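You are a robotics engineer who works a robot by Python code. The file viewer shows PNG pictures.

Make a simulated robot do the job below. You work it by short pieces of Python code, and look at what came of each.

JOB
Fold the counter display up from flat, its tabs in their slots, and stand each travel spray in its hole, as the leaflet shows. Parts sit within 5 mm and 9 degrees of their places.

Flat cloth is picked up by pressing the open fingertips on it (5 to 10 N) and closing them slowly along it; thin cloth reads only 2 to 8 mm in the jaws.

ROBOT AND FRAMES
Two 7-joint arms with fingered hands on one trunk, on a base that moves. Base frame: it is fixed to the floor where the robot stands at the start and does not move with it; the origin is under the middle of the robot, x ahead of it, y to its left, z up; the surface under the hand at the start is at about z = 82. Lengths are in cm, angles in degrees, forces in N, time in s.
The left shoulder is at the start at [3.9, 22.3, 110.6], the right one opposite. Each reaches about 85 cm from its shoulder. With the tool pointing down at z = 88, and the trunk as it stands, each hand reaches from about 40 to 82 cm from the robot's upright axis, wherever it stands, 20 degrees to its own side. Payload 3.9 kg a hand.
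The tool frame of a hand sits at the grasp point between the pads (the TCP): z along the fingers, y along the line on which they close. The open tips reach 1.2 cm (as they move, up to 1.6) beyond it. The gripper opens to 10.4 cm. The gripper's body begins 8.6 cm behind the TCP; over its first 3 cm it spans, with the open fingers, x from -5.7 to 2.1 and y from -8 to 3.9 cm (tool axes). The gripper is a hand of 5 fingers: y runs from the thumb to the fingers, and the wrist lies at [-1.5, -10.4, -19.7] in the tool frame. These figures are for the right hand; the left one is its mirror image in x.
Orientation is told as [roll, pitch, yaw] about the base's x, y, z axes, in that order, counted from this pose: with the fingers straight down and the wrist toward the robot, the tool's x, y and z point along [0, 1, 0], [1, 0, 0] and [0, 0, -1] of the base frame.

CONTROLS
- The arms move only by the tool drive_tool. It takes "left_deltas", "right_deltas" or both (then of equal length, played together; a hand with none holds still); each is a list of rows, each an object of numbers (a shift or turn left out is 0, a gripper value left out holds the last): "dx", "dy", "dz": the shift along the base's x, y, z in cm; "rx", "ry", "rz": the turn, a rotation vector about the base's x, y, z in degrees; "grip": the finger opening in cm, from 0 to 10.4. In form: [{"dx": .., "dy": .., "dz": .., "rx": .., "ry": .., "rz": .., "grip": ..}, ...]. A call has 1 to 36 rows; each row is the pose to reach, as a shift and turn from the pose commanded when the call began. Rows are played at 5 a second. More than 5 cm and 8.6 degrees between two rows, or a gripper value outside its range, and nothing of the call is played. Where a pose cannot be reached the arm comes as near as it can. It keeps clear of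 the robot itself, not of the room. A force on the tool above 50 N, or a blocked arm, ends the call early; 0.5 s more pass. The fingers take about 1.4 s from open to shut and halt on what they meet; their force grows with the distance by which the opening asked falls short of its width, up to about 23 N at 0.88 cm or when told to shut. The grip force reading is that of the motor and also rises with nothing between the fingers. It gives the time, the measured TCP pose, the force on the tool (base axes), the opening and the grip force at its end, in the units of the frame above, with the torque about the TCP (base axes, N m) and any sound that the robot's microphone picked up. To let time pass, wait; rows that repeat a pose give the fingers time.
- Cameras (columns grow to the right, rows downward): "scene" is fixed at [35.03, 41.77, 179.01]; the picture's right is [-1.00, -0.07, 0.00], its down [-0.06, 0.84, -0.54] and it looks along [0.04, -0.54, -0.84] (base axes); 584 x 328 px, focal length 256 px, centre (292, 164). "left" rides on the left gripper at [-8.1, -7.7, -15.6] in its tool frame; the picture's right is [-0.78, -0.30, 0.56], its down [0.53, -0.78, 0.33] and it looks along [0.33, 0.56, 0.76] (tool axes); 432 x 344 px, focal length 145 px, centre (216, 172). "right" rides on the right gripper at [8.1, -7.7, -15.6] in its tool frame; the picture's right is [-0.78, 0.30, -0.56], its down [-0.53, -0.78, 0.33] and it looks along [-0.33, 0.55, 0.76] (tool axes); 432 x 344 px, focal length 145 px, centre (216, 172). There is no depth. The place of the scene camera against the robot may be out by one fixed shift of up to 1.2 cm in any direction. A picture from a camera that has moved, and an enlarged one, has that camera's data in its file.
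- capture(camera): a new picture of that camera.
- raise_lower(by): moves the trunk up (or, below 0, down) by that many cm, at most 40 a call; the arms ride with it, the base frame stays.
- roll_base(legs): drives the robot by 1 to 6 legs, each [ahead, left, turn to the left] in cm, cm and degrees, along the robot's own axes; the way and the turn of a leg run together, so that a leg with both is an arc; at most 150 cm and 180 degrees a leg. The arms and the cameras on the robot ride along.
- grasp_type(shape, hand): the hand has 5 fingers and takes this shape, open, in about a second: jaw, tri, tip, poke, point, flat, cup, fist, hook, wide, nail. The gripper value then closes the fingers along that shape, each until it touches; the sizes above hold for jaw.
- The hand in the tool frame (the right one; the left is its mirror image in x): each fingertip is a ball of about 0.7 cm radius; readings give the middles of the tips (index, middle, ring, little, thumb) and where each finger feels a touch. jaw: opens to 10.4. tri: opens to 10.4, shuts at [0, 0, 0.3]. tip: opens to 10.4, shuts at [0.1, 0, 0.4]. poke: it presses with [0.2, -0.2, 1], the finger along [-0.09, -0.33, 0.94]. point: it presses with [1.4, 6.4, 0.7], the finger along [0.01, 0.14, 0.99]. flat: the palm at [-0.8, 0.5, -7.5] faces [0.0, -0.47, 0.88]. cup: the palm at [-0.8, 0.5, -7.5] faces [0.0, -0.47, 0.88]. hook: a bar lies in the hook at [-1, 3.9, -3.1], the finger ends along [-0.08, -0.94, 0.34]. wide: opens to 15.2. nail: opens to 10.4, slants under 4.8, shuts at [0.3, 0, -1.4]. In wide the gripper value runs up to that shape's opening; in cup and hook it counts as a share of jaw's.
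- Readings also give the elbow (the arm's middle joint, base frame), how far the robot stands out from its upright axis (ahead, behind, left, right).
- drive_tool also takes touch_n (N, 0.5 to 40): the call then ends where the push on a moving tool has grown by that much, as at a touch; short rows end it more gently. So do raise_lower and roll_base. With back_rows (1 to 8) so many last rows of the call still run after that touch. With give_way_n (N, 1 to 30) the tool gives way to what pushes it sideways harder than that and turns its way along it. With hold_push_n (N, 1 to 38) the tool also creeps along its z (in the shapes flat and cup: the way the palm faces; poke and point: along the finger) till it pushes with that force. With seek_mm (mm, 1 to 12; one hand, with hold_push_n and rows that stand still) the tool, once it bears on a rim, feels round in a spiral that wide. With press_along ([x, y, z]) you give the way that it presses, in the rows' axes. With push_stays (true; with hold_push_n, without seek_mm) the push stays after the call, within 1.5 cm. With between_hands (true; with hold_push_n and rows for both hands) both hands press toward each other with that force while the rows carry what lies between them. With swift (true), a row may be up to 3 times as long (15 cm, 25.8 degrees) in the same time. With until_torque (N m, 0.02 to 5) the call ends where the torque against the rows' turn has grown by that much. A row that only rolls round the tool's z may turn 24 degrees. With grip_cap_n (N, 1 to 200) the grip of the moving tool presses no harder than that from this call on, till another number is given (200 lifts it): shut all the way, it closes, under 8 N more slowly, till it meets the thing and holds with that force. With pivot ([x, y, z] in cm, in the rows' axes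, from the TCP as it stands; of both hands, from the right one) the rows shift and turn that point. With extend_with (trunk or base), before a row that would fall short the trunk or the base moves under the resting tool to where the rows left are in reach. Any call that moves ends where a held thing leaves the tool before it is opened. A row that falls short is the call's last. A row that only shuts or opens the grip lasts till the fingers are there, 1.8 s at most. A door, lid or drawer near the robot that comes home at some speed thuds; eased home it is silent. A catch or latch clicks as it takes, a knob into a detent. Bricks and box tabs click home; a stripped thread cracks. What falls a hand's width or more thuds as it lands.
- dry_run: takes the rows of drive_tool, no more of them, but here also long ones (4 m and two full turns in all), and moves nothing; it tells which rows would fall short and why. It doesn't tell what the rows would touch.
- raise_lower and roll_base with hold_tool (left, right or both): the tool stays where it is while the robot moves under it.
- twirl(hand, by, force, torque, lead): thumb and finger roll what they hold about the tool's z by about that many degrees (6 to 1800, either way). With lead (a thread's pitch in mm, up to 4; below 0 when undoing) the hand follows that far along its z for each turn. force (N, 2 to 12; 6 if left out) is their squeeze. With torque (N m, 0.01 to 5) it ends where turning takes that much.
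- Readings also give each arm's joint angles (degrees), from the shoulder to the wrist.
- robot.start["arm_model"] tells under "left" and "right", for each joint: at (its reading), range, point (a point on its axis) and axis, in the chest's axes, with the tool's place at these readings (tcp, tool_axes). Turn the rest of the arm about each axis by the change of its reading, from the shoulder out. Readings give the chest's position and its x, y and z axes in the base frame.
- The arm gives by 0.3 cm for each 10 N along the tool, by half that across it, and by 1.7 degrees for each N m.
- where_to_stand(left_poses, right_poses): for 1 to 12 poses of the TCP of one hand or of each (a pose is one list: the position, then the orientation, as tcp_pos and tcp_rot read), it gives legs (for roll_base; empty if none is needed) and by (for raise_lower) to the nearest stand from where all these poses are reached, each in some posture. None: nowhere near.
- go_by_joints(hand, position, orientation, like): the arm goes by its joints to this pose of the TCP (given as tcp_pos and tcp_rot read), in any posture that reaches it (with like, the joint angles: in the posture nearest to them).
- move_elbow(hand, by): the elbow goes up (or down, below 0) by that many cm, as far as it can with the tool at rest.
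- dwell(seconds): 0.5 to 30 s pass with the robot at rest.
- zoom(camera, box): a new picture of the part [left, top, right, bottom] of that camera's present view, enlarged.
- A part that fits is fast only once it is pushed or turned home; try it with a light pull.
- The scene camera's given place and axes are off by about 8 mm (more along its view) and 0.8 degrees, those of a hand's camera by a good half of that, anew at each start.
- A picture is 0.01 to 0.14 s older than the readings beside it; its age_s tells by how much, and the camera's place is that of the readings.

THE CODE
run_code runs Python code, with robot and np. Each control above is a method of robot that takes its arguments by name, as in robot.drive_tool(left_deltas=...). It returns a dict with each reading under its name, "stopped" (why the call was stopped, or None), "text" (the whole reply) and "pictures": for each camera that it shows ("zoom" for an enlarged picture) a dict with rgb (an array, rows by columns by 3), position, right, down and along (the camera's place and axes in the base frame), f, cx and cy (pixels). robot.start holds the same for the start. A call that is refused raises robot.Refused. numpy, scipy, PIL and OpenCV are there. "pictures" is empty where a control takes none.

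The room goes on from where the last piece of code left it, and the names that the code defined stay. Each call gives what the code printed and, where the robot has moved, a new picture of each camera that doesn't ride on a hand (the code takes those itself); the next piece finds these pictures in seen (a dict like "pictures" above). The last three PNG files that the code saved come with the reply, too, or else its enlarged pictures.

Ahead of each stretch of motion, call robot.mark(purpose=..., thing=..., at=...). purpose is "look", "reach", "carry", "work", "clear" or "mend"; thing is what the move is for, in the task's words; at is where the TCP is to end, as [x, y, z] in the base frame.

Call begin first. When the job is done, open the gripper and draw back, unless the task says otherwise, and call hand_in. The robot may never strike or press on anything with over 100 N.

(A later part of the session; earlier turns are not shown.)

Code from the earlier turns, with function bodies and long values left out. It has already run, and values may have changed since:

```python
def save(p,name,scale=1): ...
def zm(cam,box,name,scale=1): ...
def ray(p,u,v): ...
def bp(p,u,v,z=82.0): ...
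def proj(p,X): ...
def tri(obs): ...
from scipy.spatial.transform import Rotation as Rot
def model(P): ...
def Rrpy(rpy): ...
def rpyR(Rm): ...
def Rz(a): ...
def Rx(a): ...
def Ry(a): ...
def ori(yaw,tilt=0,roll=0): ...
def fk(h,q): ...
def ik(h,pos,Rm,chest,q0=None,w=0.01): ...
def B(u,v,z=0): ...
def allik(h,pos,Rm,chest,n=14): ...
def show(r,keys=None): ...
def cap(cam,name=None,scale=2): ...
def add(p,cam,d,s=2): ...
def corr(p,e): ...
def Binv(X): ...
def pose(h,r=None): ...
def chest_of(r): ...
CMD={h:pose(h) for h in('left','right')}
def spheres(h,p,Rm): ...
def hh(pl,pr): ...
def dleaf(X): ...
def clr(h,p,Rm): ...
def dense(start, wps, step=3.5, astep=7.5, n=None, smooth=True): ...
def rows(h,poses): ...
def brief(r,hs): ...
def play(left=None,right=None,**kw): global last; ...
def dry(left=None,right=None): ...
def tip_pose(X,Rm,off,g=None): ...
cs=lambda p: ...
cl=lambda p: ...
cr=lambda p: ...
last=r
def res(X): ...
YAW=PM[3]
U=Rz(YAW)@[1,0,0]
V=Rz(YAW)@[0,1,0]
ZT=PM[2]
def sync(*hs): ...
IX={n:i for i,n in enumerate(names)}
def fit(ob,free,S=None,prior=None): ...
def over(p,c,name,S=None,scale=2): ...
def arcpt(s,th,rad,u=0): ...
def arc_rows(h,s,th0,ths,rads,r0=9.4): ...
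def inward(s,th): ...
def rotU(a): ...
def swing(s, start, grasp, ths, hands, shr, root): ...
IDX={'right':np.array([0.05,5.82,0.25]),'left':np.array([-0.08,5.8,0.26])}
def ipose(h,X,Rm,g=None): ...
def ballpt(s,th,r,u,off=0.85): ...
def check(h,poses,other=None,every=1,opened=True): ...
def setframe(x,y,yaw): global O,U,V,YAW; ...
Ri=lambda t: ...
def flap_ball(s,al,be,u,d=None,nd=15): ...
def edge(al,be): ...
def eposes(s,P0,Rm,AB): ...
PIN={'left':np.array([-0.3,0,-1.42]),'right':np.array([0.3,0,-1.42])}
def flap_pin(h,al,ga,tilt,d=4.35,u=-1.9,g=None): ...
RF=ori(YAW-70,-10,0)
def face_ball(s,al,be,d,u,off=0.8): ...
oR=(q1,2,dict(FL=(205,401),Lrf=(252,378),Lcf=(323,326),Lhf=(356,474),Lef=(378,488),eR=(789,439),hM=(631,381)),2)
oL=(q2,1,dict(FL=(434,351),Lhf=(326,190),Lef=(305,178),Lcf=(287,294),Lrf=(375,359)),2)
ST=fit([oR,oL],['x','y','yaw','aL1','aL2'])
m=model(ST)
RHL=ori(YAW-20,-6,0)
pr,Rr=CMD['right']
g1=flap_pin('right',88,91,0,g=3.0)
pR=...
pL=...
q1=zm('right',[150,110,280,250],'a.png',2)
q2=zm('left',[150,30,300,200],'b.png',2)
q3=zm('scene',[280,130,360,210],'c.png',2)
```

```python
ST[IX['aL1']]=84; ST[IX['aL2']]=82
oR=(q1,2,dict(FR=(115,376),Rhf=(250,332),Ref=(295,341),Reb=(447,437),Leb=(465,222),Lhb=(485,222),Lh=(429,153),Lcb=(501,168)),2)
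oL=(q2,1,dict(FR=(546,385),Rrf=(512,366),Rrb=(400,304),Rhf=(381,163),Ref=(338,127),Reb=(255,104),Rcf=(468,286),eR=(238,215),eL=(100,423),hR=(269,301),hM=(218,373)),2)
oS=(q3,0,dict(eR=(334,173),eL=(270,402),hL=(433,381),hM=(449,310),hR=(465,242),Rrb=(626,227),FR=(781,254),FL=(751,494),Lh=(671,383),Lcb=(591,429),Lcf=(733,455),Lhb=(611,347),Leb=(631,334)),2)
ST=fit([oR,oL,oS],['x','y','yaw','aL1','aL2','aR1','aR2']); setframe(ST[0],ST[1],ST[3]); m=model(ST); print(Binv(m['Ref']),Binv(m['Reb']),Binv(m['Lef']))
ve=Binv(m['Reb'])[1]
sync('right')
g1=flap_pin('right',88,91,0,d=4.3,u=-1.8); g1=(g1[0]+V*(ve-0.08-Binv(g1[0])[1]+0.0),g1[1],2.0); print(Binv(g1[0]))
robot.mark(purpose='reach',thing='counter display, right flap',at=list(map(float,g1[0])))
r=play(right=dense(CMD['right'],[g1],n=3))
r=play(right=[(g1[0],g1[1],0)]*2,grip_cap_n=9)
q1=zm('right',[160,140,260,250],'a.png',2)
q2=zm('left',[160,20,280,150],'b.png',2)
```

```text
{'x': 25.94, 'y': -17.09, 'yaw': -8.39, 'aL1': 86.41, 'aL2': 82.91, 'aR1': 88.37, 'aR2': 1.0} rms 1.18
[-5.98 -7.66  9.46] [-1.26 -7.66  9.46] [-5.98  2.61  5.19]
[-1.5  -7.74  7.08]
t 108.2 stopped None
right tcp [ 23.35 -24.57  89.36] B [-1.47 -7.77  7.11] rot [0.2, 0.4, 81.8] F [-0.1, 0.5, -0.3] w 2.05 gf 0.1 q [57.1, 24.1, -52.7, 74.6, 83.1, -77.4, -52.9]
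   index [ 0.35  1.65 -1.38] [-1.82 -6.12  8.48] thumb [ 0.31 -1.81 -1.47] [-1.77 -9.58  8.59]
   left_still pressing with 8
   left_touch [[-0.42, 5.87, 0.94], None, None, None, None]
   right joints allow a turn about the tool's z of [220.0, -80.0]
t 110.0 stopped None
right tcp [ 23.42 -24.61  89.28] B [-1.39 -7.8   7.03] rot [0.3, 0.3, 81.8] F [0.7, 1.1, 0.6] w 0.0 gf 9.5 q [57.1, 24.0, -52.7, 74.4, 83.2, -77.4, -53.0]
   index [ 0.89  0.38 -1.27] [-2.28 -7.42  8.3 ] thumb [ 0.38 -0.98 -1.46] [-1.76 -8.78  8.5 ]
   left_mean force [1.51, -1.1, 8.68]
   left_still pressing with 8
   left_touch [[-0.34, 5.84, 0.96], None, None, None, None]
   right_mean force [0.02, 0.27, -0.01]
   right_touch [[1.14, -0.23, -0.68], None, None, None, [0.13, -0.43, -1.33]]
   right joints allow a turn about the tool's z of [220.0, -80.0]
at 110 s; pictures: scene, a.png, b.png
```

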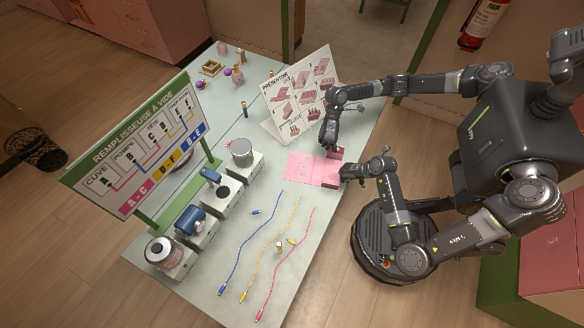

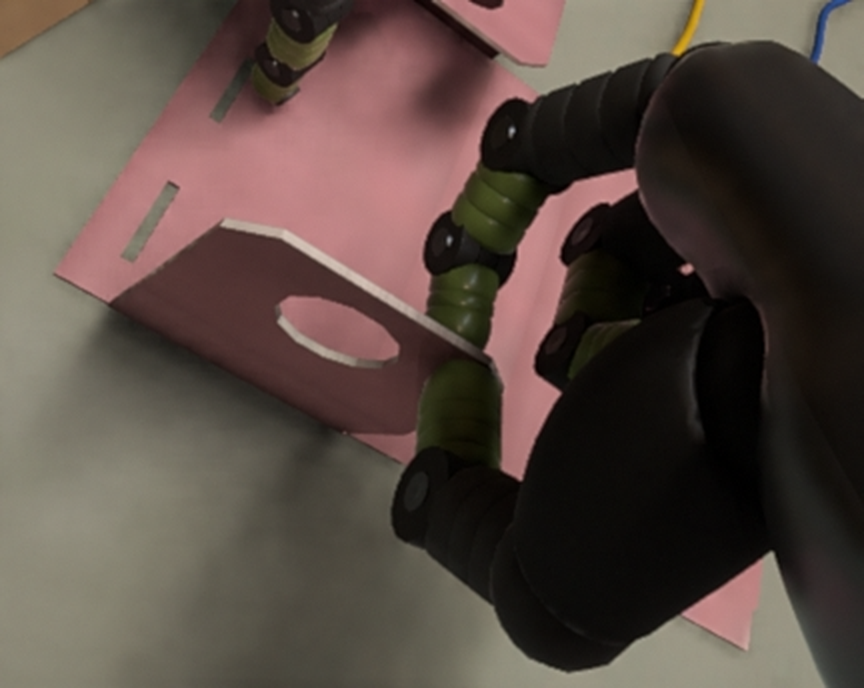

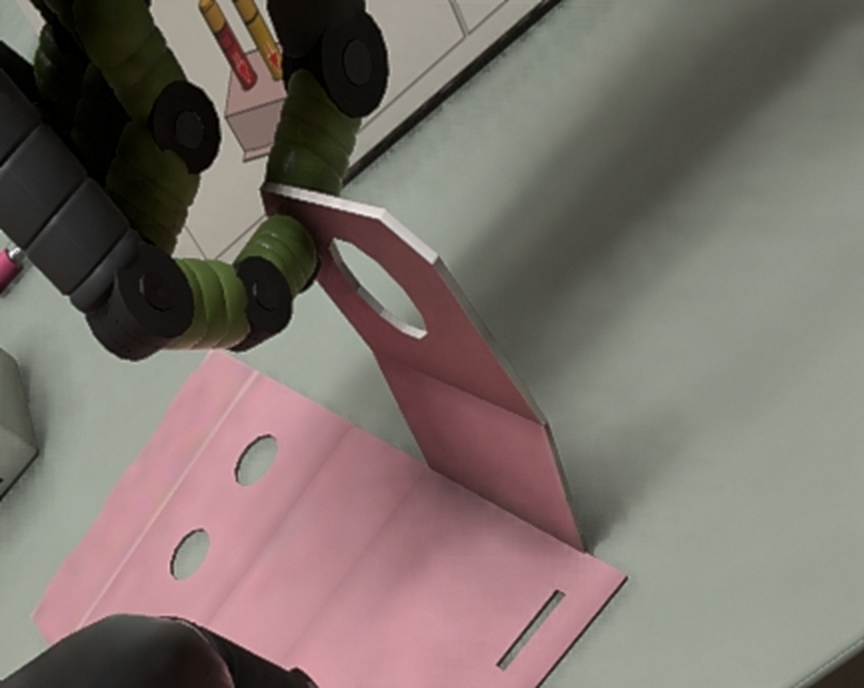

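```python
PIN['right']=np.array([0.3,-0.3,-1.42]); p,Rm=pose('right'); print(Binv(p+Rm@PIN['right']))
seq=[(77,102,-4),(76,110,-11),(75,118,-18),(73,126,-25),(71,134,-32),(70,142,-39),(68,149,-45),(67,154,-50),(66,157,-52)]
ps_=[flap_pin('right',*x,d=4.3,u=-1.75) for x in seq]; check('right',ps_,every=4)
robot.mark(purpose='work',thing='counter display, right flap',at=list(map(float,ps_[-1][0])))
r=play(right=ps_)
q1=zm('right',[142,130,262,260],'a.png',2)
q2=zm('left',[140,25,290,190],'b.png',2)
```

```text
[-1.69 -8.1   8.45]
0 idx [-1.5 -1.6  6.3] thumb [ -1.4 -13.4   7.1] hh 6.9 (1, 0) leaf 18.5 tab 8.6 q [ 67.  27. -70.  74.  92. -69. -50.] 0.0
4 idx [-1.4 -1.6  2.4] thumb [ -1.4 -11.6   8.7] hh 5.0 (1, 1) leaf 18.7 tab 6.0 q [ 79.  12. -90.  65.  83. -79. -36.] 0.0
8 idx [-1.4 -2.8 -0.3] thumb [ -1.4 -10.1   9. ] hh 2.1 (7, 11) leaf 18.3 tab 3.2 q [ 79.  -3. -97.  49.  76. -89. -35.] 0.0
t 112.7 stopped None
right tcp [ 23.63 -23.07  86.82] B [-1.41 -6.25  4.57] rot [0.0, 52.2, 81.2] F [-0.2, -0.3, 1.9] w 0.0 gf 9.4 q [72.4, -2.9, -82.3, 48.7, 61.1, -96.1, -37.5]
   index [ 0.37  0.28 -1.39] [-1.77 -4.98  5.2 ] thumb [ 0.28 -0.94 -1.57] [-1.69 -5.58  6.27]
   left_still pressing with 8
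   left_touch [[-0.35, 5.73, 0.97], None, [3.27, 3.17, -3.87], None, None]
   right_touch [[0.35, -0.08, -1.43], None, None, None, [0.0, -0.53, -0.75]]
   right joints allow a turn about the tool's z of [60.0, -20.0]
at 113 s; pictures: scene, a.png, b.png
```

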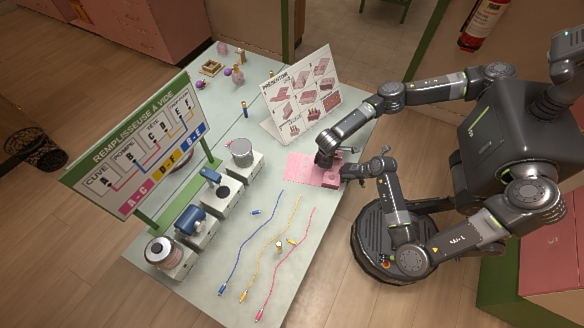

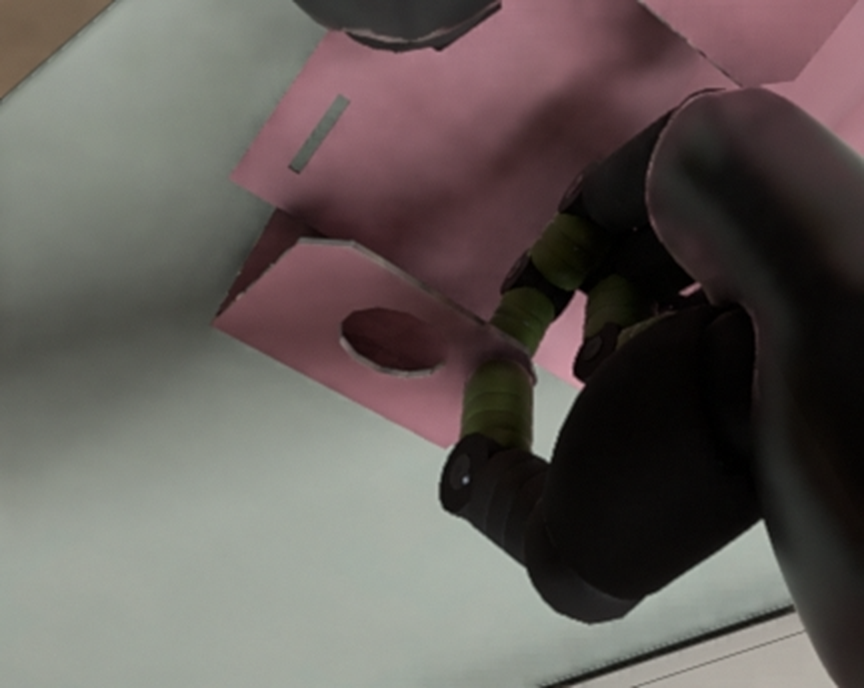

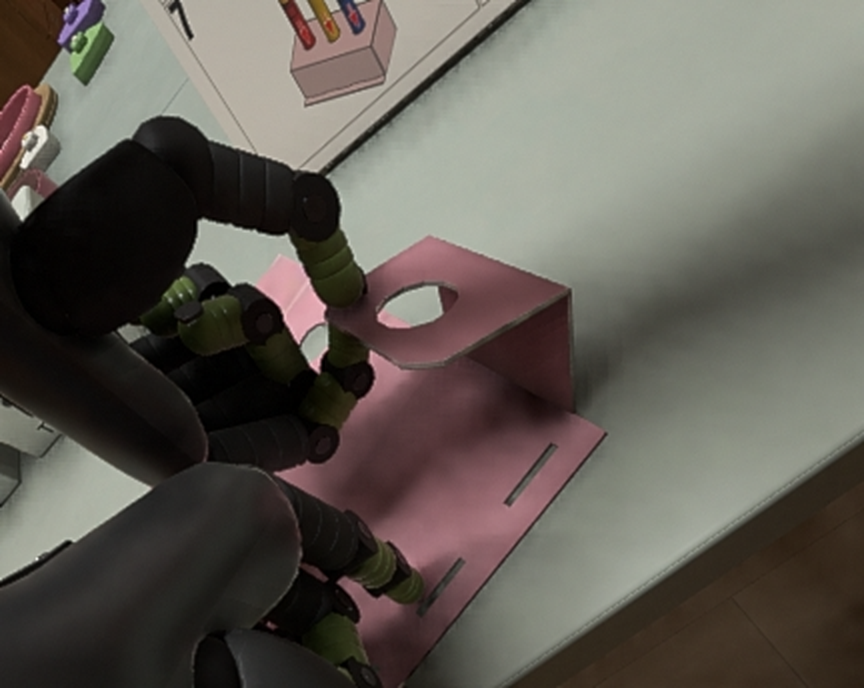

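```python
p,Rm=CMD['right']; zt=Rm[:,2]
RF=ori(YAW+70,-10,0)
w1=(p-zt*0.6+np.array([0,0,0.8]),ori(YAW+90,-48),2.5)
w2=(B(-2.4,-5.4,9.2),ori(YAW+86,-32),6.0)
w3=ipose('right',B(-4.6,-2.4,9.6),ori(YAW+75,-15),10.4); w4=ipose('right',B(-5.3,-4.1,9.0),RF,10.4)
pR=[(p,Rm,2.5)]+dense(CMD['right'],[w1,w2,w3,w4],step=1.8,astep=6.5)
robot.mark(purpose='work',thing='counter display, right flap',at=list(map(float,pR[-1][0])))
r=play(right=pR)
q1=zm('right',[132,110,262,240],'a.png',2)
q2=zm('left',[140,25,290,190],'b.png',2)
q3=zm('scene',[280,130,360,210],'c.png',2)
```

```text
t 117.7 stopped None
right tcp [ 17.33 -25.57  92.44] B [-7.28 -9.64 10.19] rot [0.4, 10.1, 61.9] F [-0.2, -0.1, -0.1] w 9.62 gf 0.0 q [60.2, 34.0, -60.9, 99.2, 72.7, -77.4, -13.2]
   index [0.01 5.67 0.35] [-5.43 -4.44  8.85] thumb [ 0.   -5.97  0.12] [ -9.27 -15.19  11.12]
   left_still pressing with 8
   left_touch [[-0.32, 5.72, 1.05], None, [3.34, 3.25, -3.92], None, None]
   right joints allow a turn about the tool's z of [180.0, -150.0]
at 118 s; pictures: scene, a.png, b.png, c.png
```

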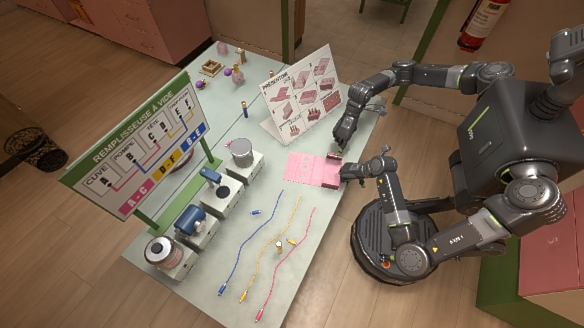

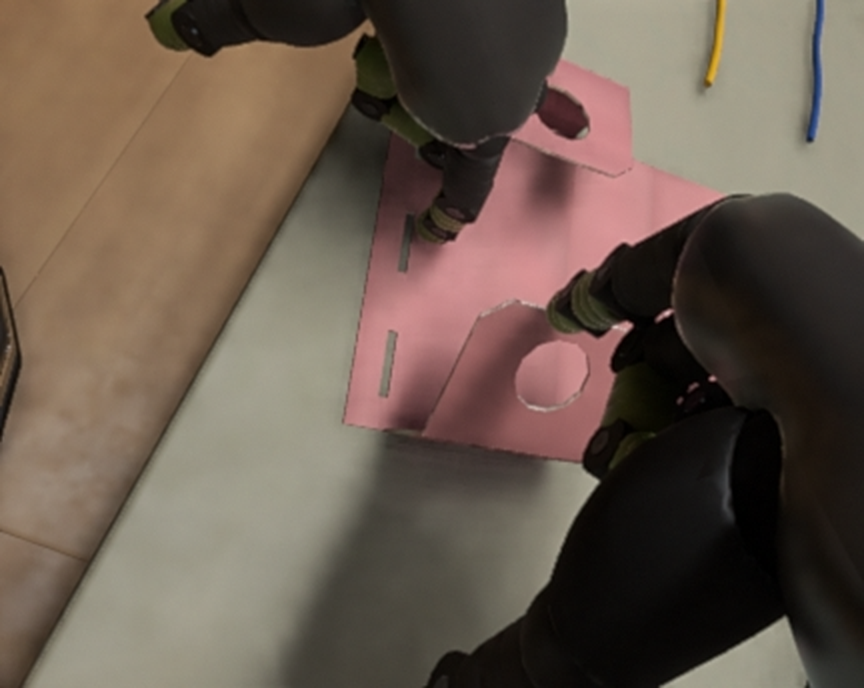

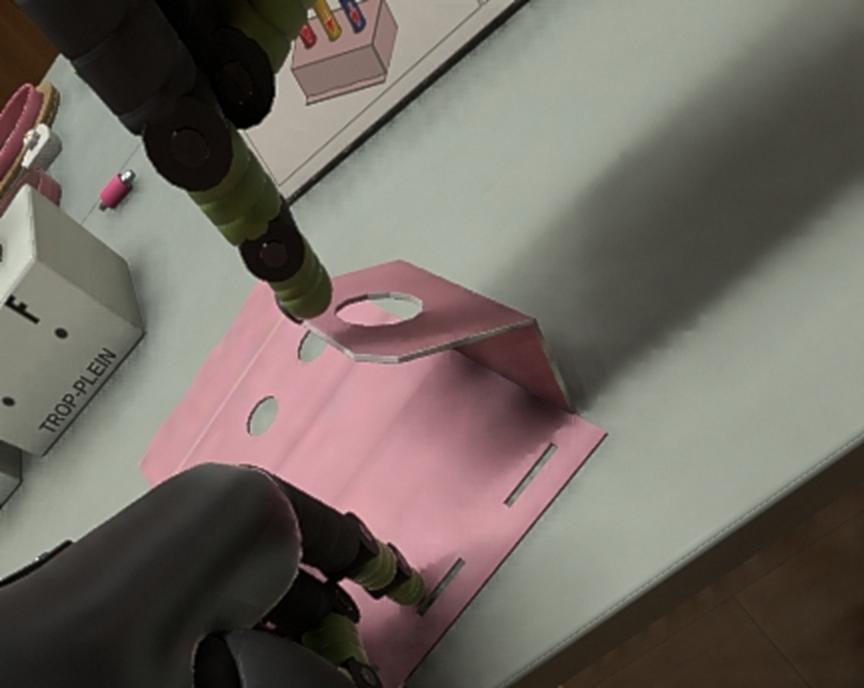

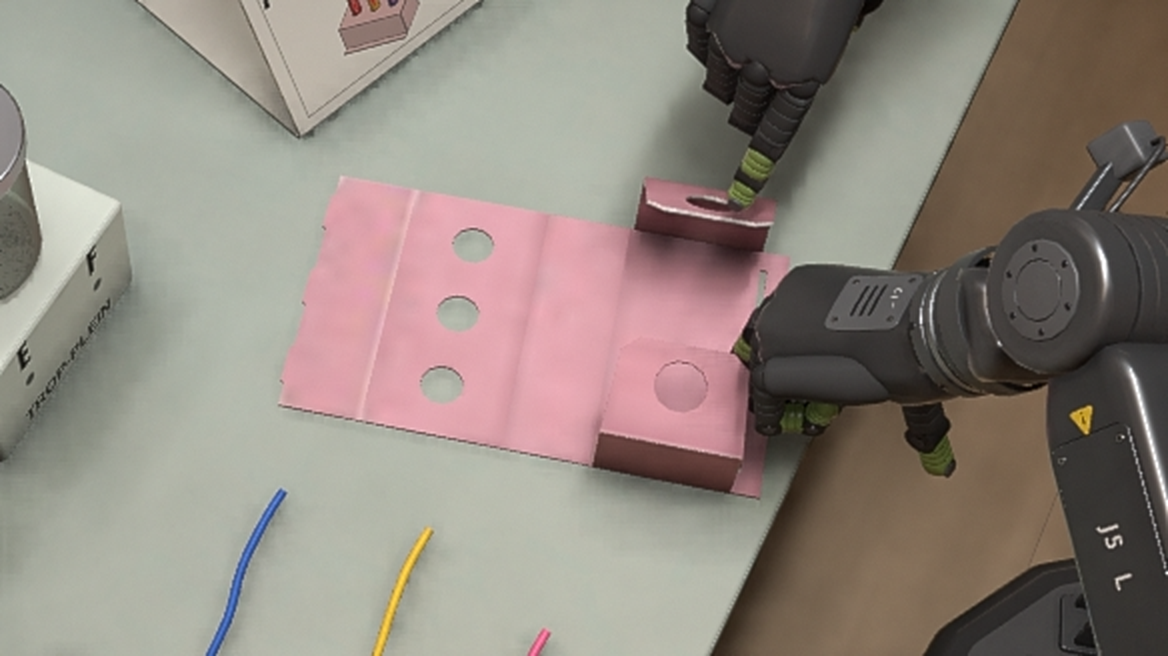

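```python
ST[IX['aR1']]=85; ST[IX['aR2']]=55
oR=(q1,2,dict(FR=(343,422),Rhf=(479,316),Ref=(516,298),Rh=(552,375),Leb=(617,174),Lhb=(632,168)),2)
oL=(q2,1,dict(FR=(606,433),Rrf=(571,411),Rhf=(399,362),Ref=(354,361),Rcf=(530,325),eL=(139,464),hM=(262,415)),2)
oS=(q3,0,dict(eR=(342,176),eL=(278,405),hL=(442,384),hM=(458,313),hR=(473,245),Rrb=(635,229),FR=(790,256),FL=(759,497),Lh=(681,386),Lcb=(599,432),Lcf=(743,458),Reb=(661,208),Ref=(757,226)),2)
ST=fit([oR,oL,oS],['x','y','yaw','aL1','aL2','aR1','aR2']); setframe(ST[0],ST[1],ST[3]); m=model(ST); print(Binv(m['Ref']),Binv(m['Reb']),Binv(m['Lef']))
sync('right'); IDX['right']=np.array([0.0,5.78,0.3]); RF=ori(YAW+70,-10,0)
seq=[(85,57,4.8),(92,65,4.65),(98,76,4.45),(102,88,4.25),(102,100,4.1),(100,111,3.95),(98,120,3.85),(97,126,3.8),(97,126,3.8)]
ps_=[ipose('right',face_ball(-1,a,b,d,-5.45),RF) for a,b,d in seq]; check('right',ps_,every=4)
robot.mark(purpose='work',thing='counter display, right flap',at=list(map(float,ps_[-1][0])))
r=play(right=ps_)
q1=zm('right',[142,130,252,240],'a.png',2)
q2=zm('left',[152,55,282,190],'b.png',2)
```

```text
{'x': 25.53, 'y': -17.04, 'yaw': -8.14, 'aL1': 84.07, 'aL2': 83.44, 'aR1': 84.97, 'aR2': 55.88} rms 1.64
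[-5.98 -3.8   7.52] [-1.26 -3.8   7.52] [-5.98  2.81  5.34]
0 idx [-5.4 -4.6  7.8] thumb [ -9.4 -15.4   9.9] hh 6.5 (5, 0) leaf 21.8 tab 10.7 q [ 70.  39. -77. 100.  79. -66. -11.] 0.0
4 idx [-5.5 -2.5  3.3] thumb [ -9.4 -13.3   5.4] hh 2.6 (11, 11) leaf 21.0 tab 6.2 q [ 64.  34. -76.  97.  73. -64. -11.] 0.0
8 idx [-5.5 -3.6  2.2] thumb [ -9.4 -14.5   4.3] hh 3.1 (11, 11) leaf 20.0 tab 5.0 q [ 61.  36. -75.  96.  72. -63. -13.] 0.0
t 120.6 stopped None
right tcp [ 16.95 -24.63  85.73] B [-7.41 -8.73  3.48] rot [0.1, 9.8, 61.8] F [-0.9, 0.7, 0.5] w 9.87 gf 0.1 q [53.9, 32.8, -63.7, 96.3, 67.1, -70.4, -15.5]
   index [-0.01  5.86  0.16] [-5.43 -3.34  2.32] thumb [ 0.   -5.97  0.12] [ -9.44 -14.28   4.38]
   left_still pressing with 8
   left_touch [[-0.32, 5.74, 0.89], None, None, None, None]
   right_touch [[-0.08, 5.6, 0.73], None, None, None, None]
   right joints allow a turn about the tool's z of [100.0, -150.0]
at 121 s; pictures: scene, a.png, b.png
```

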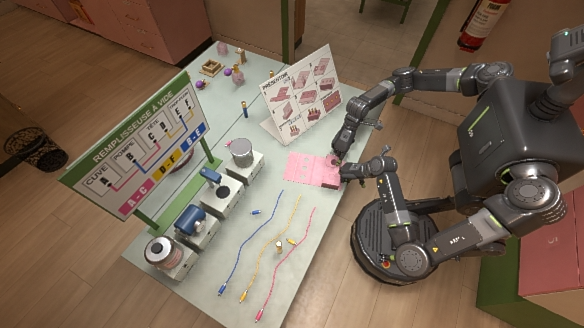

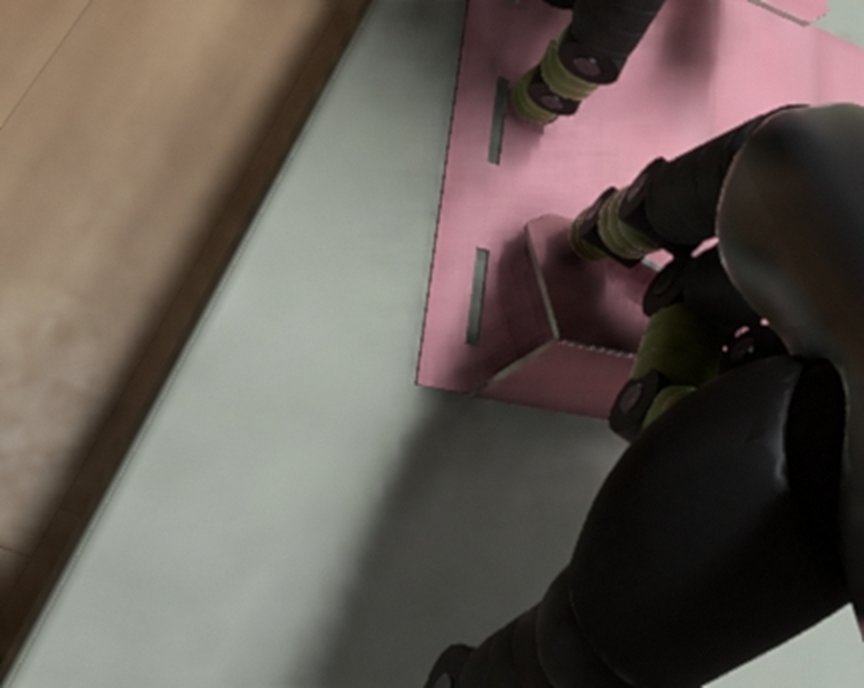

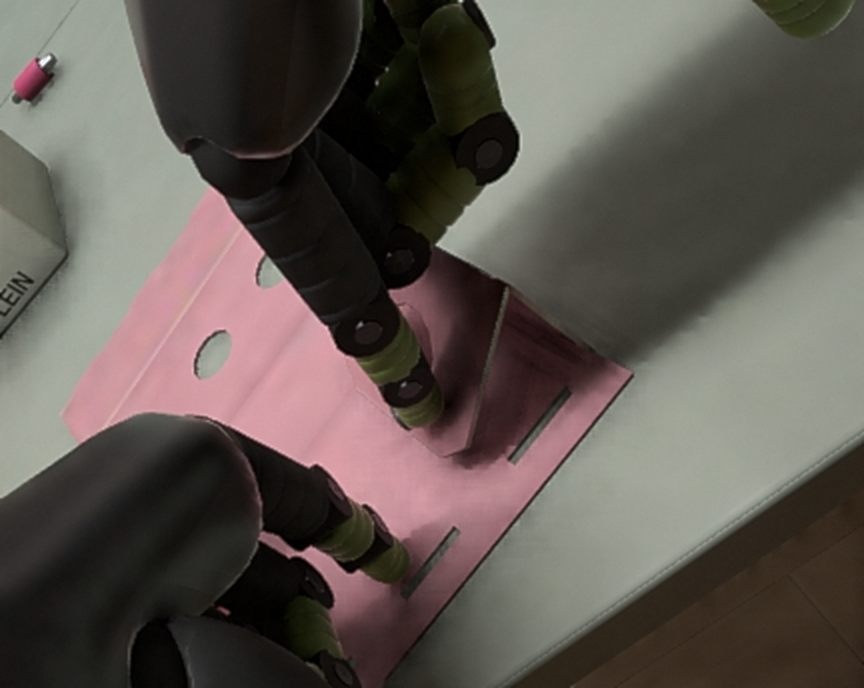

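```python
ST[IX['aR1']]=100; ST[IX['aR2']]=120
S2=fit([(q1,2,dict(FR=(416,382),Rhf=(526,225),Ref=(546,213),Rcf=(553,338),Rrf=(474,393)),2),(q2,1,dict(FR=(632,375),Rrf=(592,349),Rhf=(467,449),Ref=(449,456),Rcf=(507,289),eL=(62,413),hM=(212,354)),2)],['x','y','yaw','aR1','aR2'])
RW=ori(YAW+90,3); NM=(0.25,0,-0.7)
tg=tip_pose(B(8.32,-6.55,0.9),RW,NM,2.85)
pR=dense(CMD['right'],[ipose('right',B(-5.45,-3.0,4.0),RF,10.4),ipose('right',B(-5.0,-2.9,7.2),RF,10.4),(B(2,-7.5,8.0),ori(YAW+80,-4),2.85),(tg[0]+np.array([0,0,3.5])-U*0.7,ori(YAW+88,2),2.85),tg],step=2.4)
check('right',pR,every=3)
robot.mark(purpose='reach',thing='counter display, back panel',at=list(map(float,tg[0]-[0,0,1.0])))
r=play(right=pR)
q1=zm('right',[165,150,255,250],'a.png',2)
q2=zm('left',[140,25,290,190],'b.png',2)
q3=zm('scene',[280,130,360,210],'c.png',2)
```

```text
{'x': 25.55, 'y': -16.94, 'yaw': -8.54, 'aR1': 101.11, 'aR2': 118.8} rms 1.24
0 idx [-5.4 -3.3  3.2] thumb [ -9.4 -14.1   5.3] hh 3.2 (11, 11) leaf 20.5 tab 6.1 q [ 63.  35. -75.  97.  73. -64. -12.] 0.0
3 idx [-2.7 -2.6  7.2] thumb [ -6.1 -13.7   9. ] hh 6.1 (1, 0) leaf 20.4 tab 10.0 q [ 69.  33. -75.  91.  81. -65. -19.] 0.0
6 idx [ 3.5 -1.7  6.9] thumb [  1.6 -13.3   7.7] hh 10.5 (1, 0) leaf 15.6 tab 9.4 q [ 68.  24. -68.  68.  89. -67. -45.] 0.0
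9 idx [ 8.1 -0.7  3.1] thumb [  7.8 -12.4   2.8] hh 14.4 (1, 1) leaf 9.1 tab 5.2 q [ 68.   7. -57.  29.  92. -72. -79.] 0.0
11 idx [ 8.6 -0.7  0.2] thumb [  8.6 -12.4  -0.3] hh 14.8 (1, 1) leaf 6.7 tab 2.2 q [ 70.  -2. -37.   7.  77. -73. -94.] 0.46
t 124.1 stopped None
right tcp [ 33.05 -24.6   83.48] B [ 8.52 -6.42  1.23] rot [0.1, -2.7, 80.9] F [1.7, -0.4, 0.4] w 2.96 gf 0.0 q [71.7, -1.4, -51.6, 8.4, 90.2, -73.0, -91.5]
   index [ 0.17  2.16 -1.44] [ 8.39 -4.33  2.77] thumb [ 0.25 -2.32 -1.52] [ 8.23 -8.81  2.64]
   left_still pressing with 8
   left_touch [[-0.24, 5.77, 0.99], None, None, None, None]
   right hand out of reach, approached as far as the arm can row 12 (row 12: the arm is stretched; short by 1.1 cm and 1.0 degrees)
   right joints allow a turn about the tool's z of [0.0, 0.0]
at 125 s; pictures: scene, a.png, b.png, c.png
```

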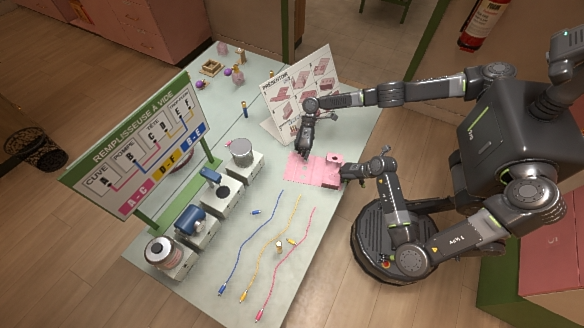

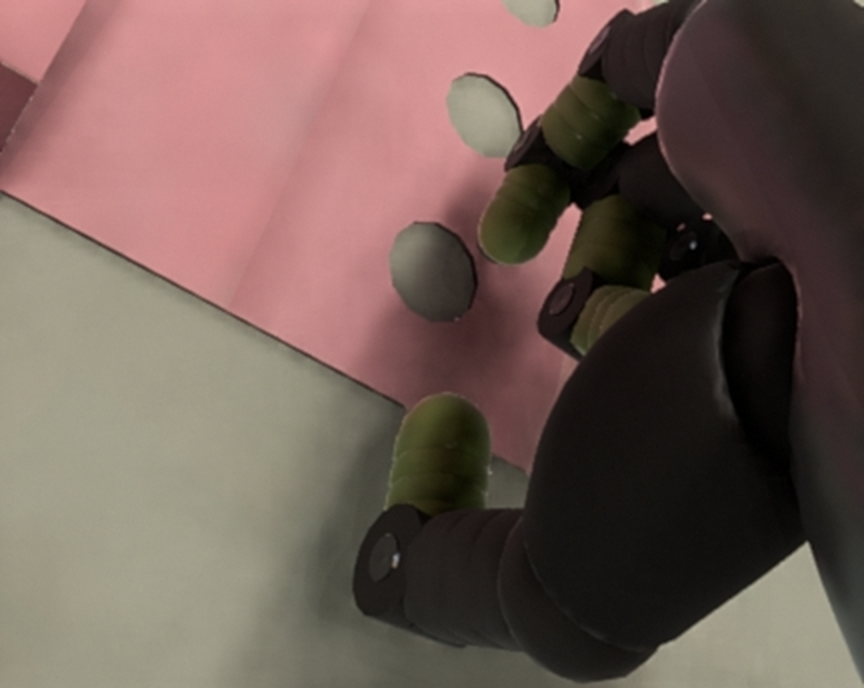

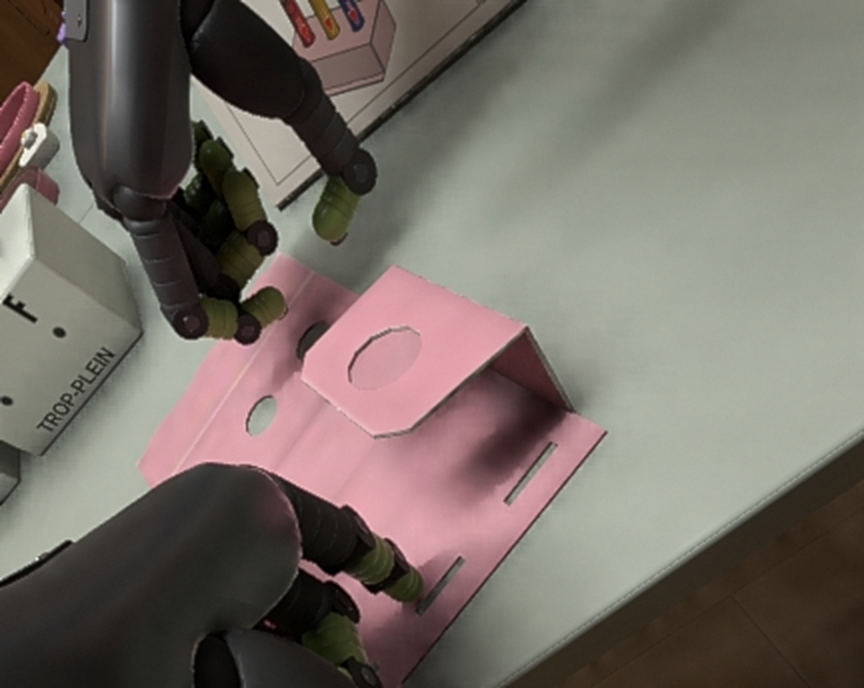

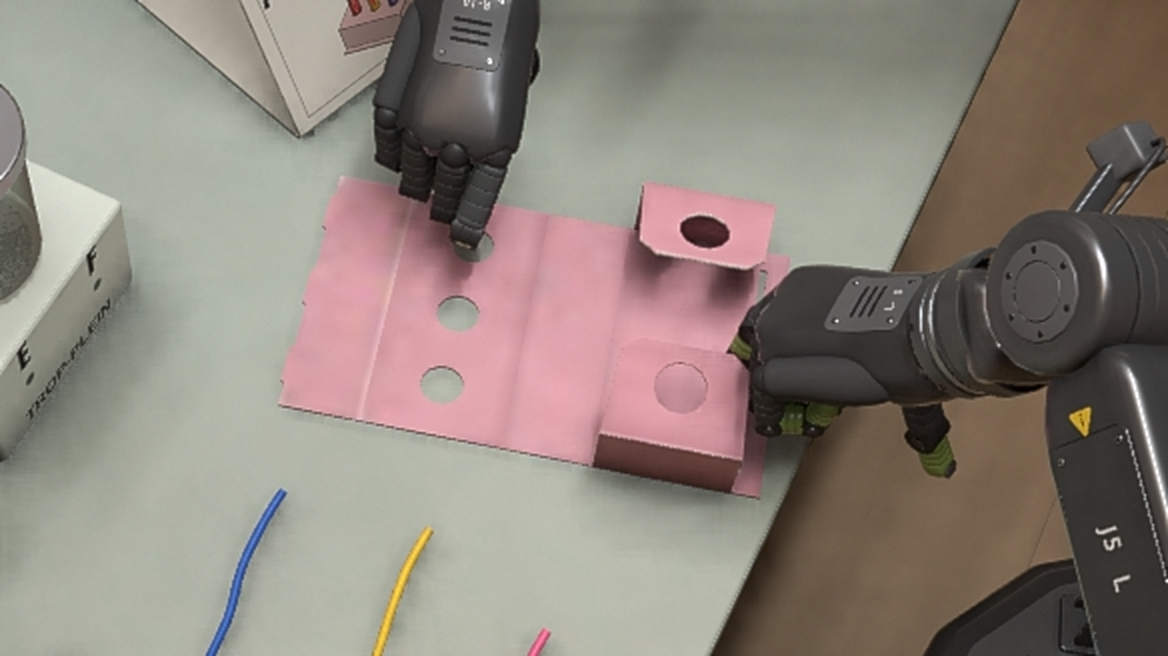

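```python
def rotV(a): return Rot.from_rotvec(V*np.radians(a)).as_matrix()   # negative a raises the long panel
ST[IX['aR1']]=86; ST[IX['aR2']]=82
oR=(q1,2,dict(hR=(433,271),hM=(484,114),btR=(230,311)),2)
oL=(q2,1,dict(FR=(606,432),Rrf=(571,411),Rhf=(411,432),Ref=(375,438),Rcf=(522,331),Rh=(385,359),eL=(139,464),hM=(262,414)),2)
oS=(q3,0,dict(eR=(342,176),eL=(278,405),hL=(442,384),hM=(458,313),FR=(790,256),FL=(759,497),Lh=(681,387),Lcb=(599,433),Lcf=(743,459),Reb=(657,255),Ref=(750,270),Rh=(704,233)),2)
ST=fit([oR,oL,oS],['x','y','yaw','aL1','aL2','aR1','aR2']); setframe(ST[0],ST[1],ST[3])
cp,cR=chest_of(last); print(cp)
def chest_at(dz):
    return cp+U*(-dz*0.25)+np.array([0,0,dz]), rotV(-dz*0.47)@cR
def long_ball(a1,a2,d,v,off=0.8):
    a=np.radians(a1); g=np.radians(a1+a2); X=4.65*np.array([np.cos(a),np.sin(a)])+d*np.array([np.cos(g),np.sin(g)])+off*np.array([np.sin(g),-np.cos(g)])
    return B(X[0],v,X[1])
G=tip_pose(B(8.32,-6.55,-0.2),ori(YAW+90,3),NM)
tests=[]
for th in (0,25,50,75):
    c=B(0,0,-0.08); tests.append(('swing%d'%th,c+rotV(-th)@(G[0]-c),rotV(-th)@G[1]))
for a1,a2,d,ro in((39,0,6.8,70),(70,15,6.4,68),(90,30,6,60),(90,60,5.6,50),(90,90,5.3,40)):
    x=ipose('right',long_ball(a1,a2,d,-5.8),ori(YAW+25,-5,ro)); tests.append(('push%d/%d'%(a1,a2),x[0],x[1]))
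q=np.array([65,20,-60,50,90,-70,-70.])
for n,p,Rm in tests:
    q,e,pts=ik('right',p,Rm,chest_at(-6),q); d=hh(pose('left'),(p,Rm)); print(n,Binv(p).round(1),q.round(0),round(e,2),float(d[0]),d[1:],[float(x) for x in clr('right',p,Rm)[1::2]],'elbow',Binv(pts[3]).round(0))
```

```text
{'x': 25.52, 'y': -16.99, 'yaw': -8.23, 'aL1': 84.71, 'aL2': 77.82, 'aR1': 87.68, 'aR2': 80.24} rms 0.81
[-28.76 -10.66 121.07]
swing0 [ 8.6 -6.5 -0.9] [ 71.  11. -59.  37.  95. -74. -75.] 0.0 14.9 (1, 1) [6.3, 1.1] elbow [-18. -28.  21.]
swing25 [ 8.1 -6.5  2.8] [ 63.  27. -59.  77.  79. -55. -63.] 0.0 11.7 (1, 5) [11.4, 4.7] elbow [-22. -36.  18.]
swing50 [ 6.1 -6.5  6. ] [ 52.  35. -56. 100.  52. -41. -55.] 0.0 8.1 (1, 5) [14.7, 6.8] elbow [-27. -41.  15.]
swing75 [ 3.  -6.5  8. ] [ 35.  37. -50. 112.  15. -26. -48.] 0.0 4.7 (1, 1) [17.8, 0.8] elbow [-34. -42.  10.]
push39/0 [ 4.5 -8.9  6.9] [ 50.  21. -26.  54. 104. -75.  -3.] 0.0 16.3 (1, 9) [-0.6, 3.3] elbow [-25. -34.  13.]
push70/15 [-1.9 -8.9 11. ] [ 41.  30. -27.  82. 104. -69.  13.] 0.0 13.2 (1, 2) [6.5, 7.6] elbow [-30. -39.  11.]
push90/30 [-7.2 -8.9 10.6] [ 37.  39. -30.  99.  99. -63.  20.] 0.0 10.5 (1, 0) [12.8, 7.9] elbow [-33. -43.  12.]
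push90/60 [-9.4 -8.8  8.7] [ 40.  46. -40. 107.  93. -57.  26.] 0.0 8.9 (1, 0) [17.0, 6.9] elbow [-33. -46.  15.]
push90/90 [-10.3  -8.7   6.1] [ 47.  50. -53. 112.  83. -52.  32.] 0.0 7.8 (1, 0) [18.5, 5.2] elbow [-32. -48.  17.]
at 125 s; pictures: none, as the robot has not moved
```

```python
robot.mark(purpose='reach',thing='counter display, back panel',at=list(map(float,G[0])))
r=robot.raise_lower(by=-6,hold_tool='both'); last=r; brief(r,['left','right']); print(r['chest position'])
sync('left','right')
p,Rm=CMD['left']
r=play(left=[(p+U*0.15,Rm,None)]*4,hold_push_n=13,press_along=[0,0,-1],push_stays=True)
q1=zm('right',[165,150,255,250],'a.png',2)
q3=zm('scene',[280,130,360,210],'c.png',2)
```

```text
t 126.2 stopped None
left tcp [ 14.57 -12.83  83.62] B [-11.43   2.55   1.37] rot [0.1, 4.7, -27.6] F [1.9, -2.0, 6.9] w 9.25 gf 0.1 q [47.5, 26.1, -61.2, 119.5, 28.9, -91.8, 50.1]
   index [-0.03  5.3   0.37] [-6.49  0.78  0.57] thumb [-0.04 -6.07  0.03] [-17.15   4.52   1.84]
right tcp [ 33.14 -24.65  83.64] B [ 8.64 -6.5   1.39] rot [0.1, -2.7, 80.9] F [0.3, 1.0, 0.7] w 2.96 gf 0.1 q [70.5, 11.1, -54.6, 40.3, 89.7, -76.0, -71.0]
   index [ 0.17  2.16 -1.44] [ 8.5  -4.4   2.93] thumb [ 0.25 -2.32 -1.52] [ 8.36 -8.88  2.8 ]
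   left_still pressing with 8
   left_touch [[-0.27, 5.75, 0.99], None, None, None, None]
[-27.6, -10.81, 115.26]
t 127.6 stopped None
left tcp [ 14.75 -12.95  83.66] B [-11.23   2.45   1.41] rot [0.0, 4.0, -27.4] F [-2.9, 0.0, 12.7] w 9.11 gf 0.1 q [47.2, 26.2, -61.3, 119.4, 28.2, -91.1, 50.2]
   index [-0.07  4.95  0.38] [-6.62  0.77  0.69] thumb [-0.04 -6.07  0.03] [-16.97   4.41   1.8 ]
   left_mean force [-2.07, 0.2, 12.23]
   left_still pressing with 13
   left_touch [[-0.33, 5.62, 0.98], None, [3.23, 3.2, -3.96], None, None]
   right_mean force [0.3, 0.11, 0.04]
   left joints allow a turn about the tool's z of [220.0, -110.0]
at 128 s; pictures: scene, a.png, c.png
```

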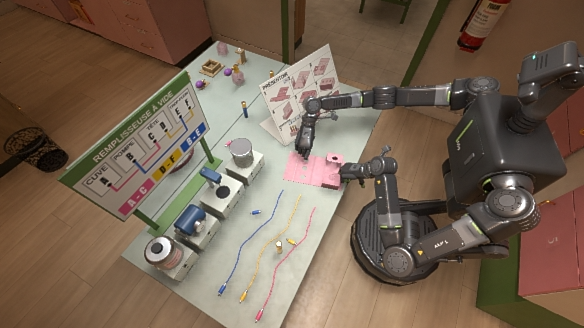

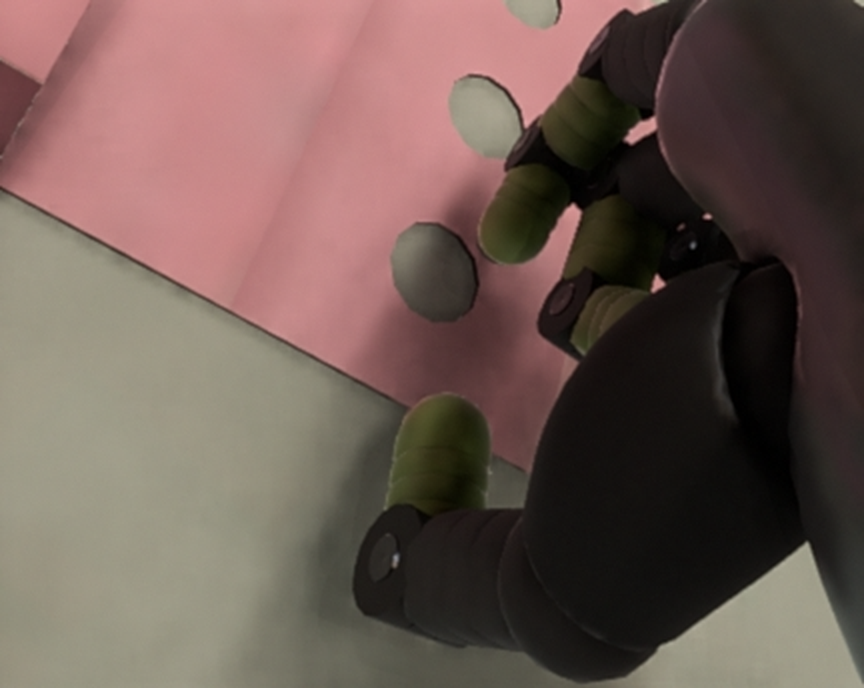

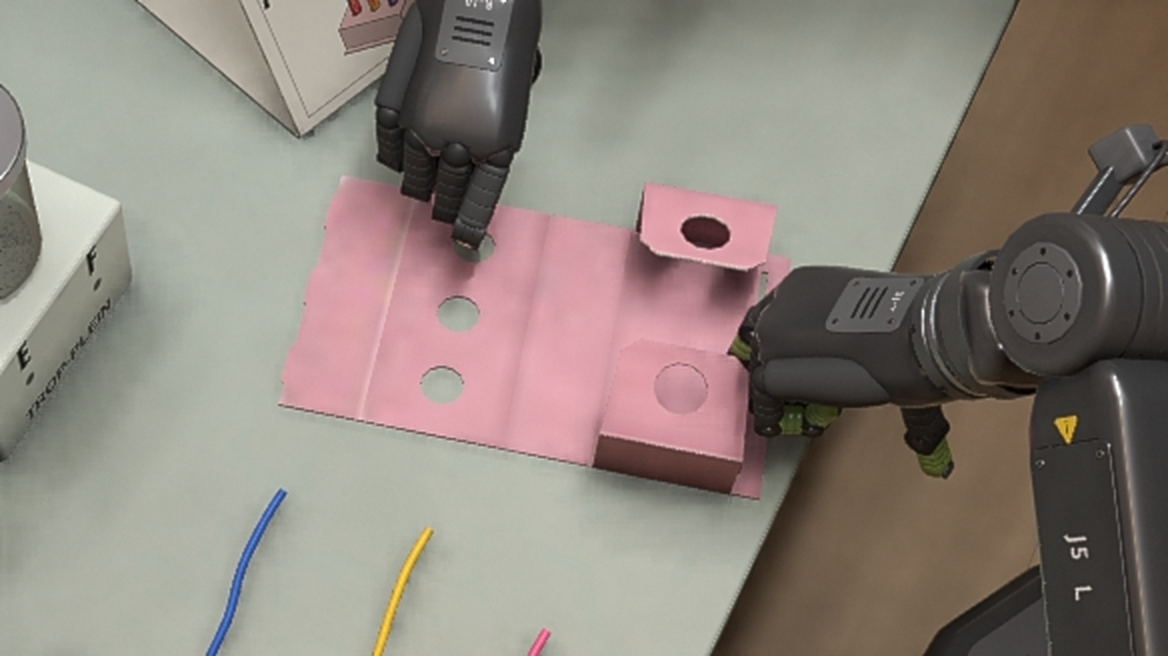

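```python
hc=bp(cr(q1),434/2,272/2,ZT); print(Binv(hc),Binv(bp(cr(q1),405/2,406/2,ZT)),[Binv(bp(cr(q1),u/2,v/2,ZT)) for u,v in((391,270),(478,280),(425,222),(445,321))])
sync('right'); RW=ori(YAW+90,2.5); ft=np.array(last['right_fingertips'])
tg=tip_pose(hc+V*0.0+np.array([0,0,0.72]),RW,ft[0])
r=play(right=dense(CMD['right'],[tg],n=4))
r=play(right=[CMD['right']+(None,)]*4,hold_push_n=3,press_along=[0,0,-1])
q1=zm('right',[175,160,250,245],'a.png',2)
```

```text
[ 8.24 -4.37  0.  ] [ 8.56 -7.32  0.  ] [array([ 7.31, -4.86,  0.  ]), array([ 9.31, -3.97,  0.  ]), array([ 7.67, -3.41,  0.  ]), array([ 8.84, -5.25,  0.  ])]
t 131.1 stopped None
right tcp [ 32.96 -24.64  81.48] B [ 8.46 -6.51 -0.77] rot [-0.3, -2.7, 82.0] F [0.4, -0.2, -0.4] w 2.96 gf 0.0 q [69.8, 9.3, -54.3, 35.6, 89.7, -75.2, -75.7]
   index [ 0.17  2.16 -1.44] [ 8.27 -4.42  0.77] thumb [ 0.25 -2.32 -1.52] [ 8.21 -8.9   0.64]
   left_still pressing with 13
   left_touch [[-0.29, 5.55, 0.98], None, [3.28, 3.26, -3.98], None, None]
   right joints allow a turn about the tool's z of [170.0, -10.0]
t 132.3 stopped None
right tcp [ 33.01 -24.8   81.32] B [ 8.53 -6.66 -0.93] rot [-0.4, -2.6, 81.8] F [-0.9, -1.1, 4.3] w 2.93 gf 0.0 q [69.7, 9.2, -54.3, 35.2, 89.6, -75.0, -76.0]
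   index [ 0.17  2.16 -1.44] [ 8.35 -4.57  0.61] thumb [ 0.25 -2.29 -1.49] [ 8.27 -9.02  0.45]
   left_mean force [-1.85, 1.29, 12.18]
   left_still pressing with 13
   left_touch [[-0.25, 5.62, 0.95], None, [3.37, 3.27, -4.05], None, None]
   right_mean force [-0.56, -0.39, 2.05]
   right_touch [None, None, None, None, [-0.08, -2.22, -0.79]]
   right joints allow a turn about the tool's z of [170.0, -10.0]
at 132 s; pictures: scene, a.png
```

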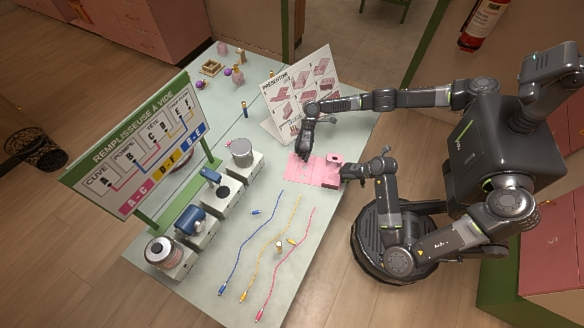

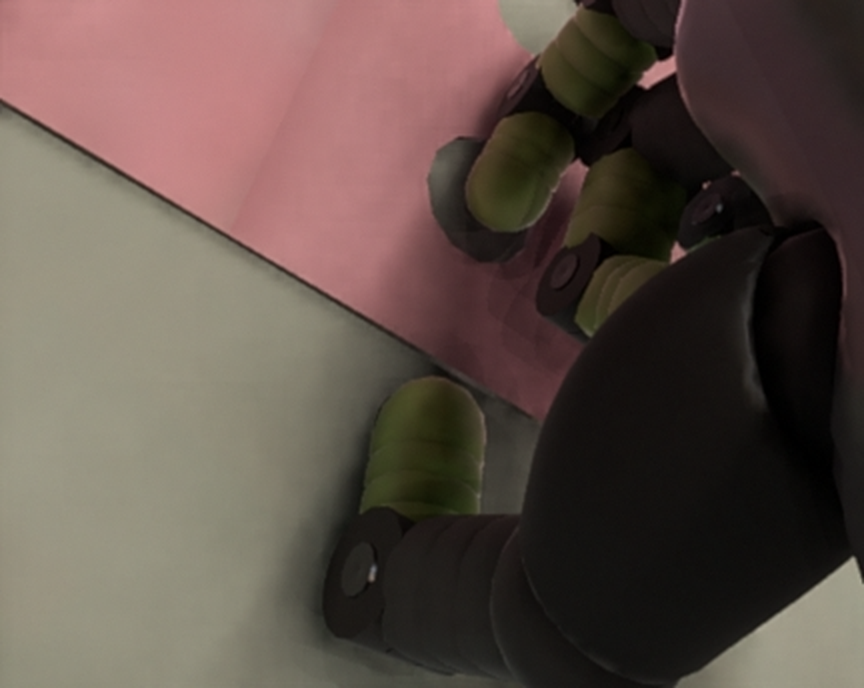

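```python
p,Rm=CMD['right']; R2=rotU(-1.8)@Rm; th=np.array([0.25,-2.3,-0.75]); t=p+Rm@th-R2@th+V*0.2-U*0.05; print(rpyR(R2))
robot.mark(purpose='work',thing='counter display, back panel',at=list(map(float,t)))
r=play(right=[(t,R2,None)]+[(t,R2,0)]*6,hold_push_n=3,press_along=[0,0,-1],grip_cap_n=10)
q1=zm('right',[175,160,250,245],'a.png',2)
```

```text
[-0.4 -0.8 81.8]
t 134.6 stopped None
right tcp [ 32.95 -24.55  81.39] B [ 8.44 -6.42 -0.86] rot [-0.4, -0.8, 81.9] F [-0.9, -1.0, 3.8] w 1.32 gf 10.0 q [70.1, 8.7, -55.3, 35.6, 88.4, -75.1, -74.4]
   index [ 0.32  1.3  -1.27] [ 8.11 -5.14  0.43] thumb [ 0.15 -1.59 -1.5 ] [ 8.28 -8.03  0.62]
   left_mean force [-1.97, 0.8, 12.48]
   left_still pressing with 13
   left_touch [[-0.31, 5.69, 1.0], None, [3.26, 3.28, -3.99], None, None]
   right_mean force [0.18, 0.21, 2.94]
   right_touch [[0.2, 0.8, -0.72], None, None, None, [-0.27, -1.1, -0.74]]
   right joints allow a turn about the tool's z of [170.0, -10.0]
at 135 s; pictures: scene, a.png
```

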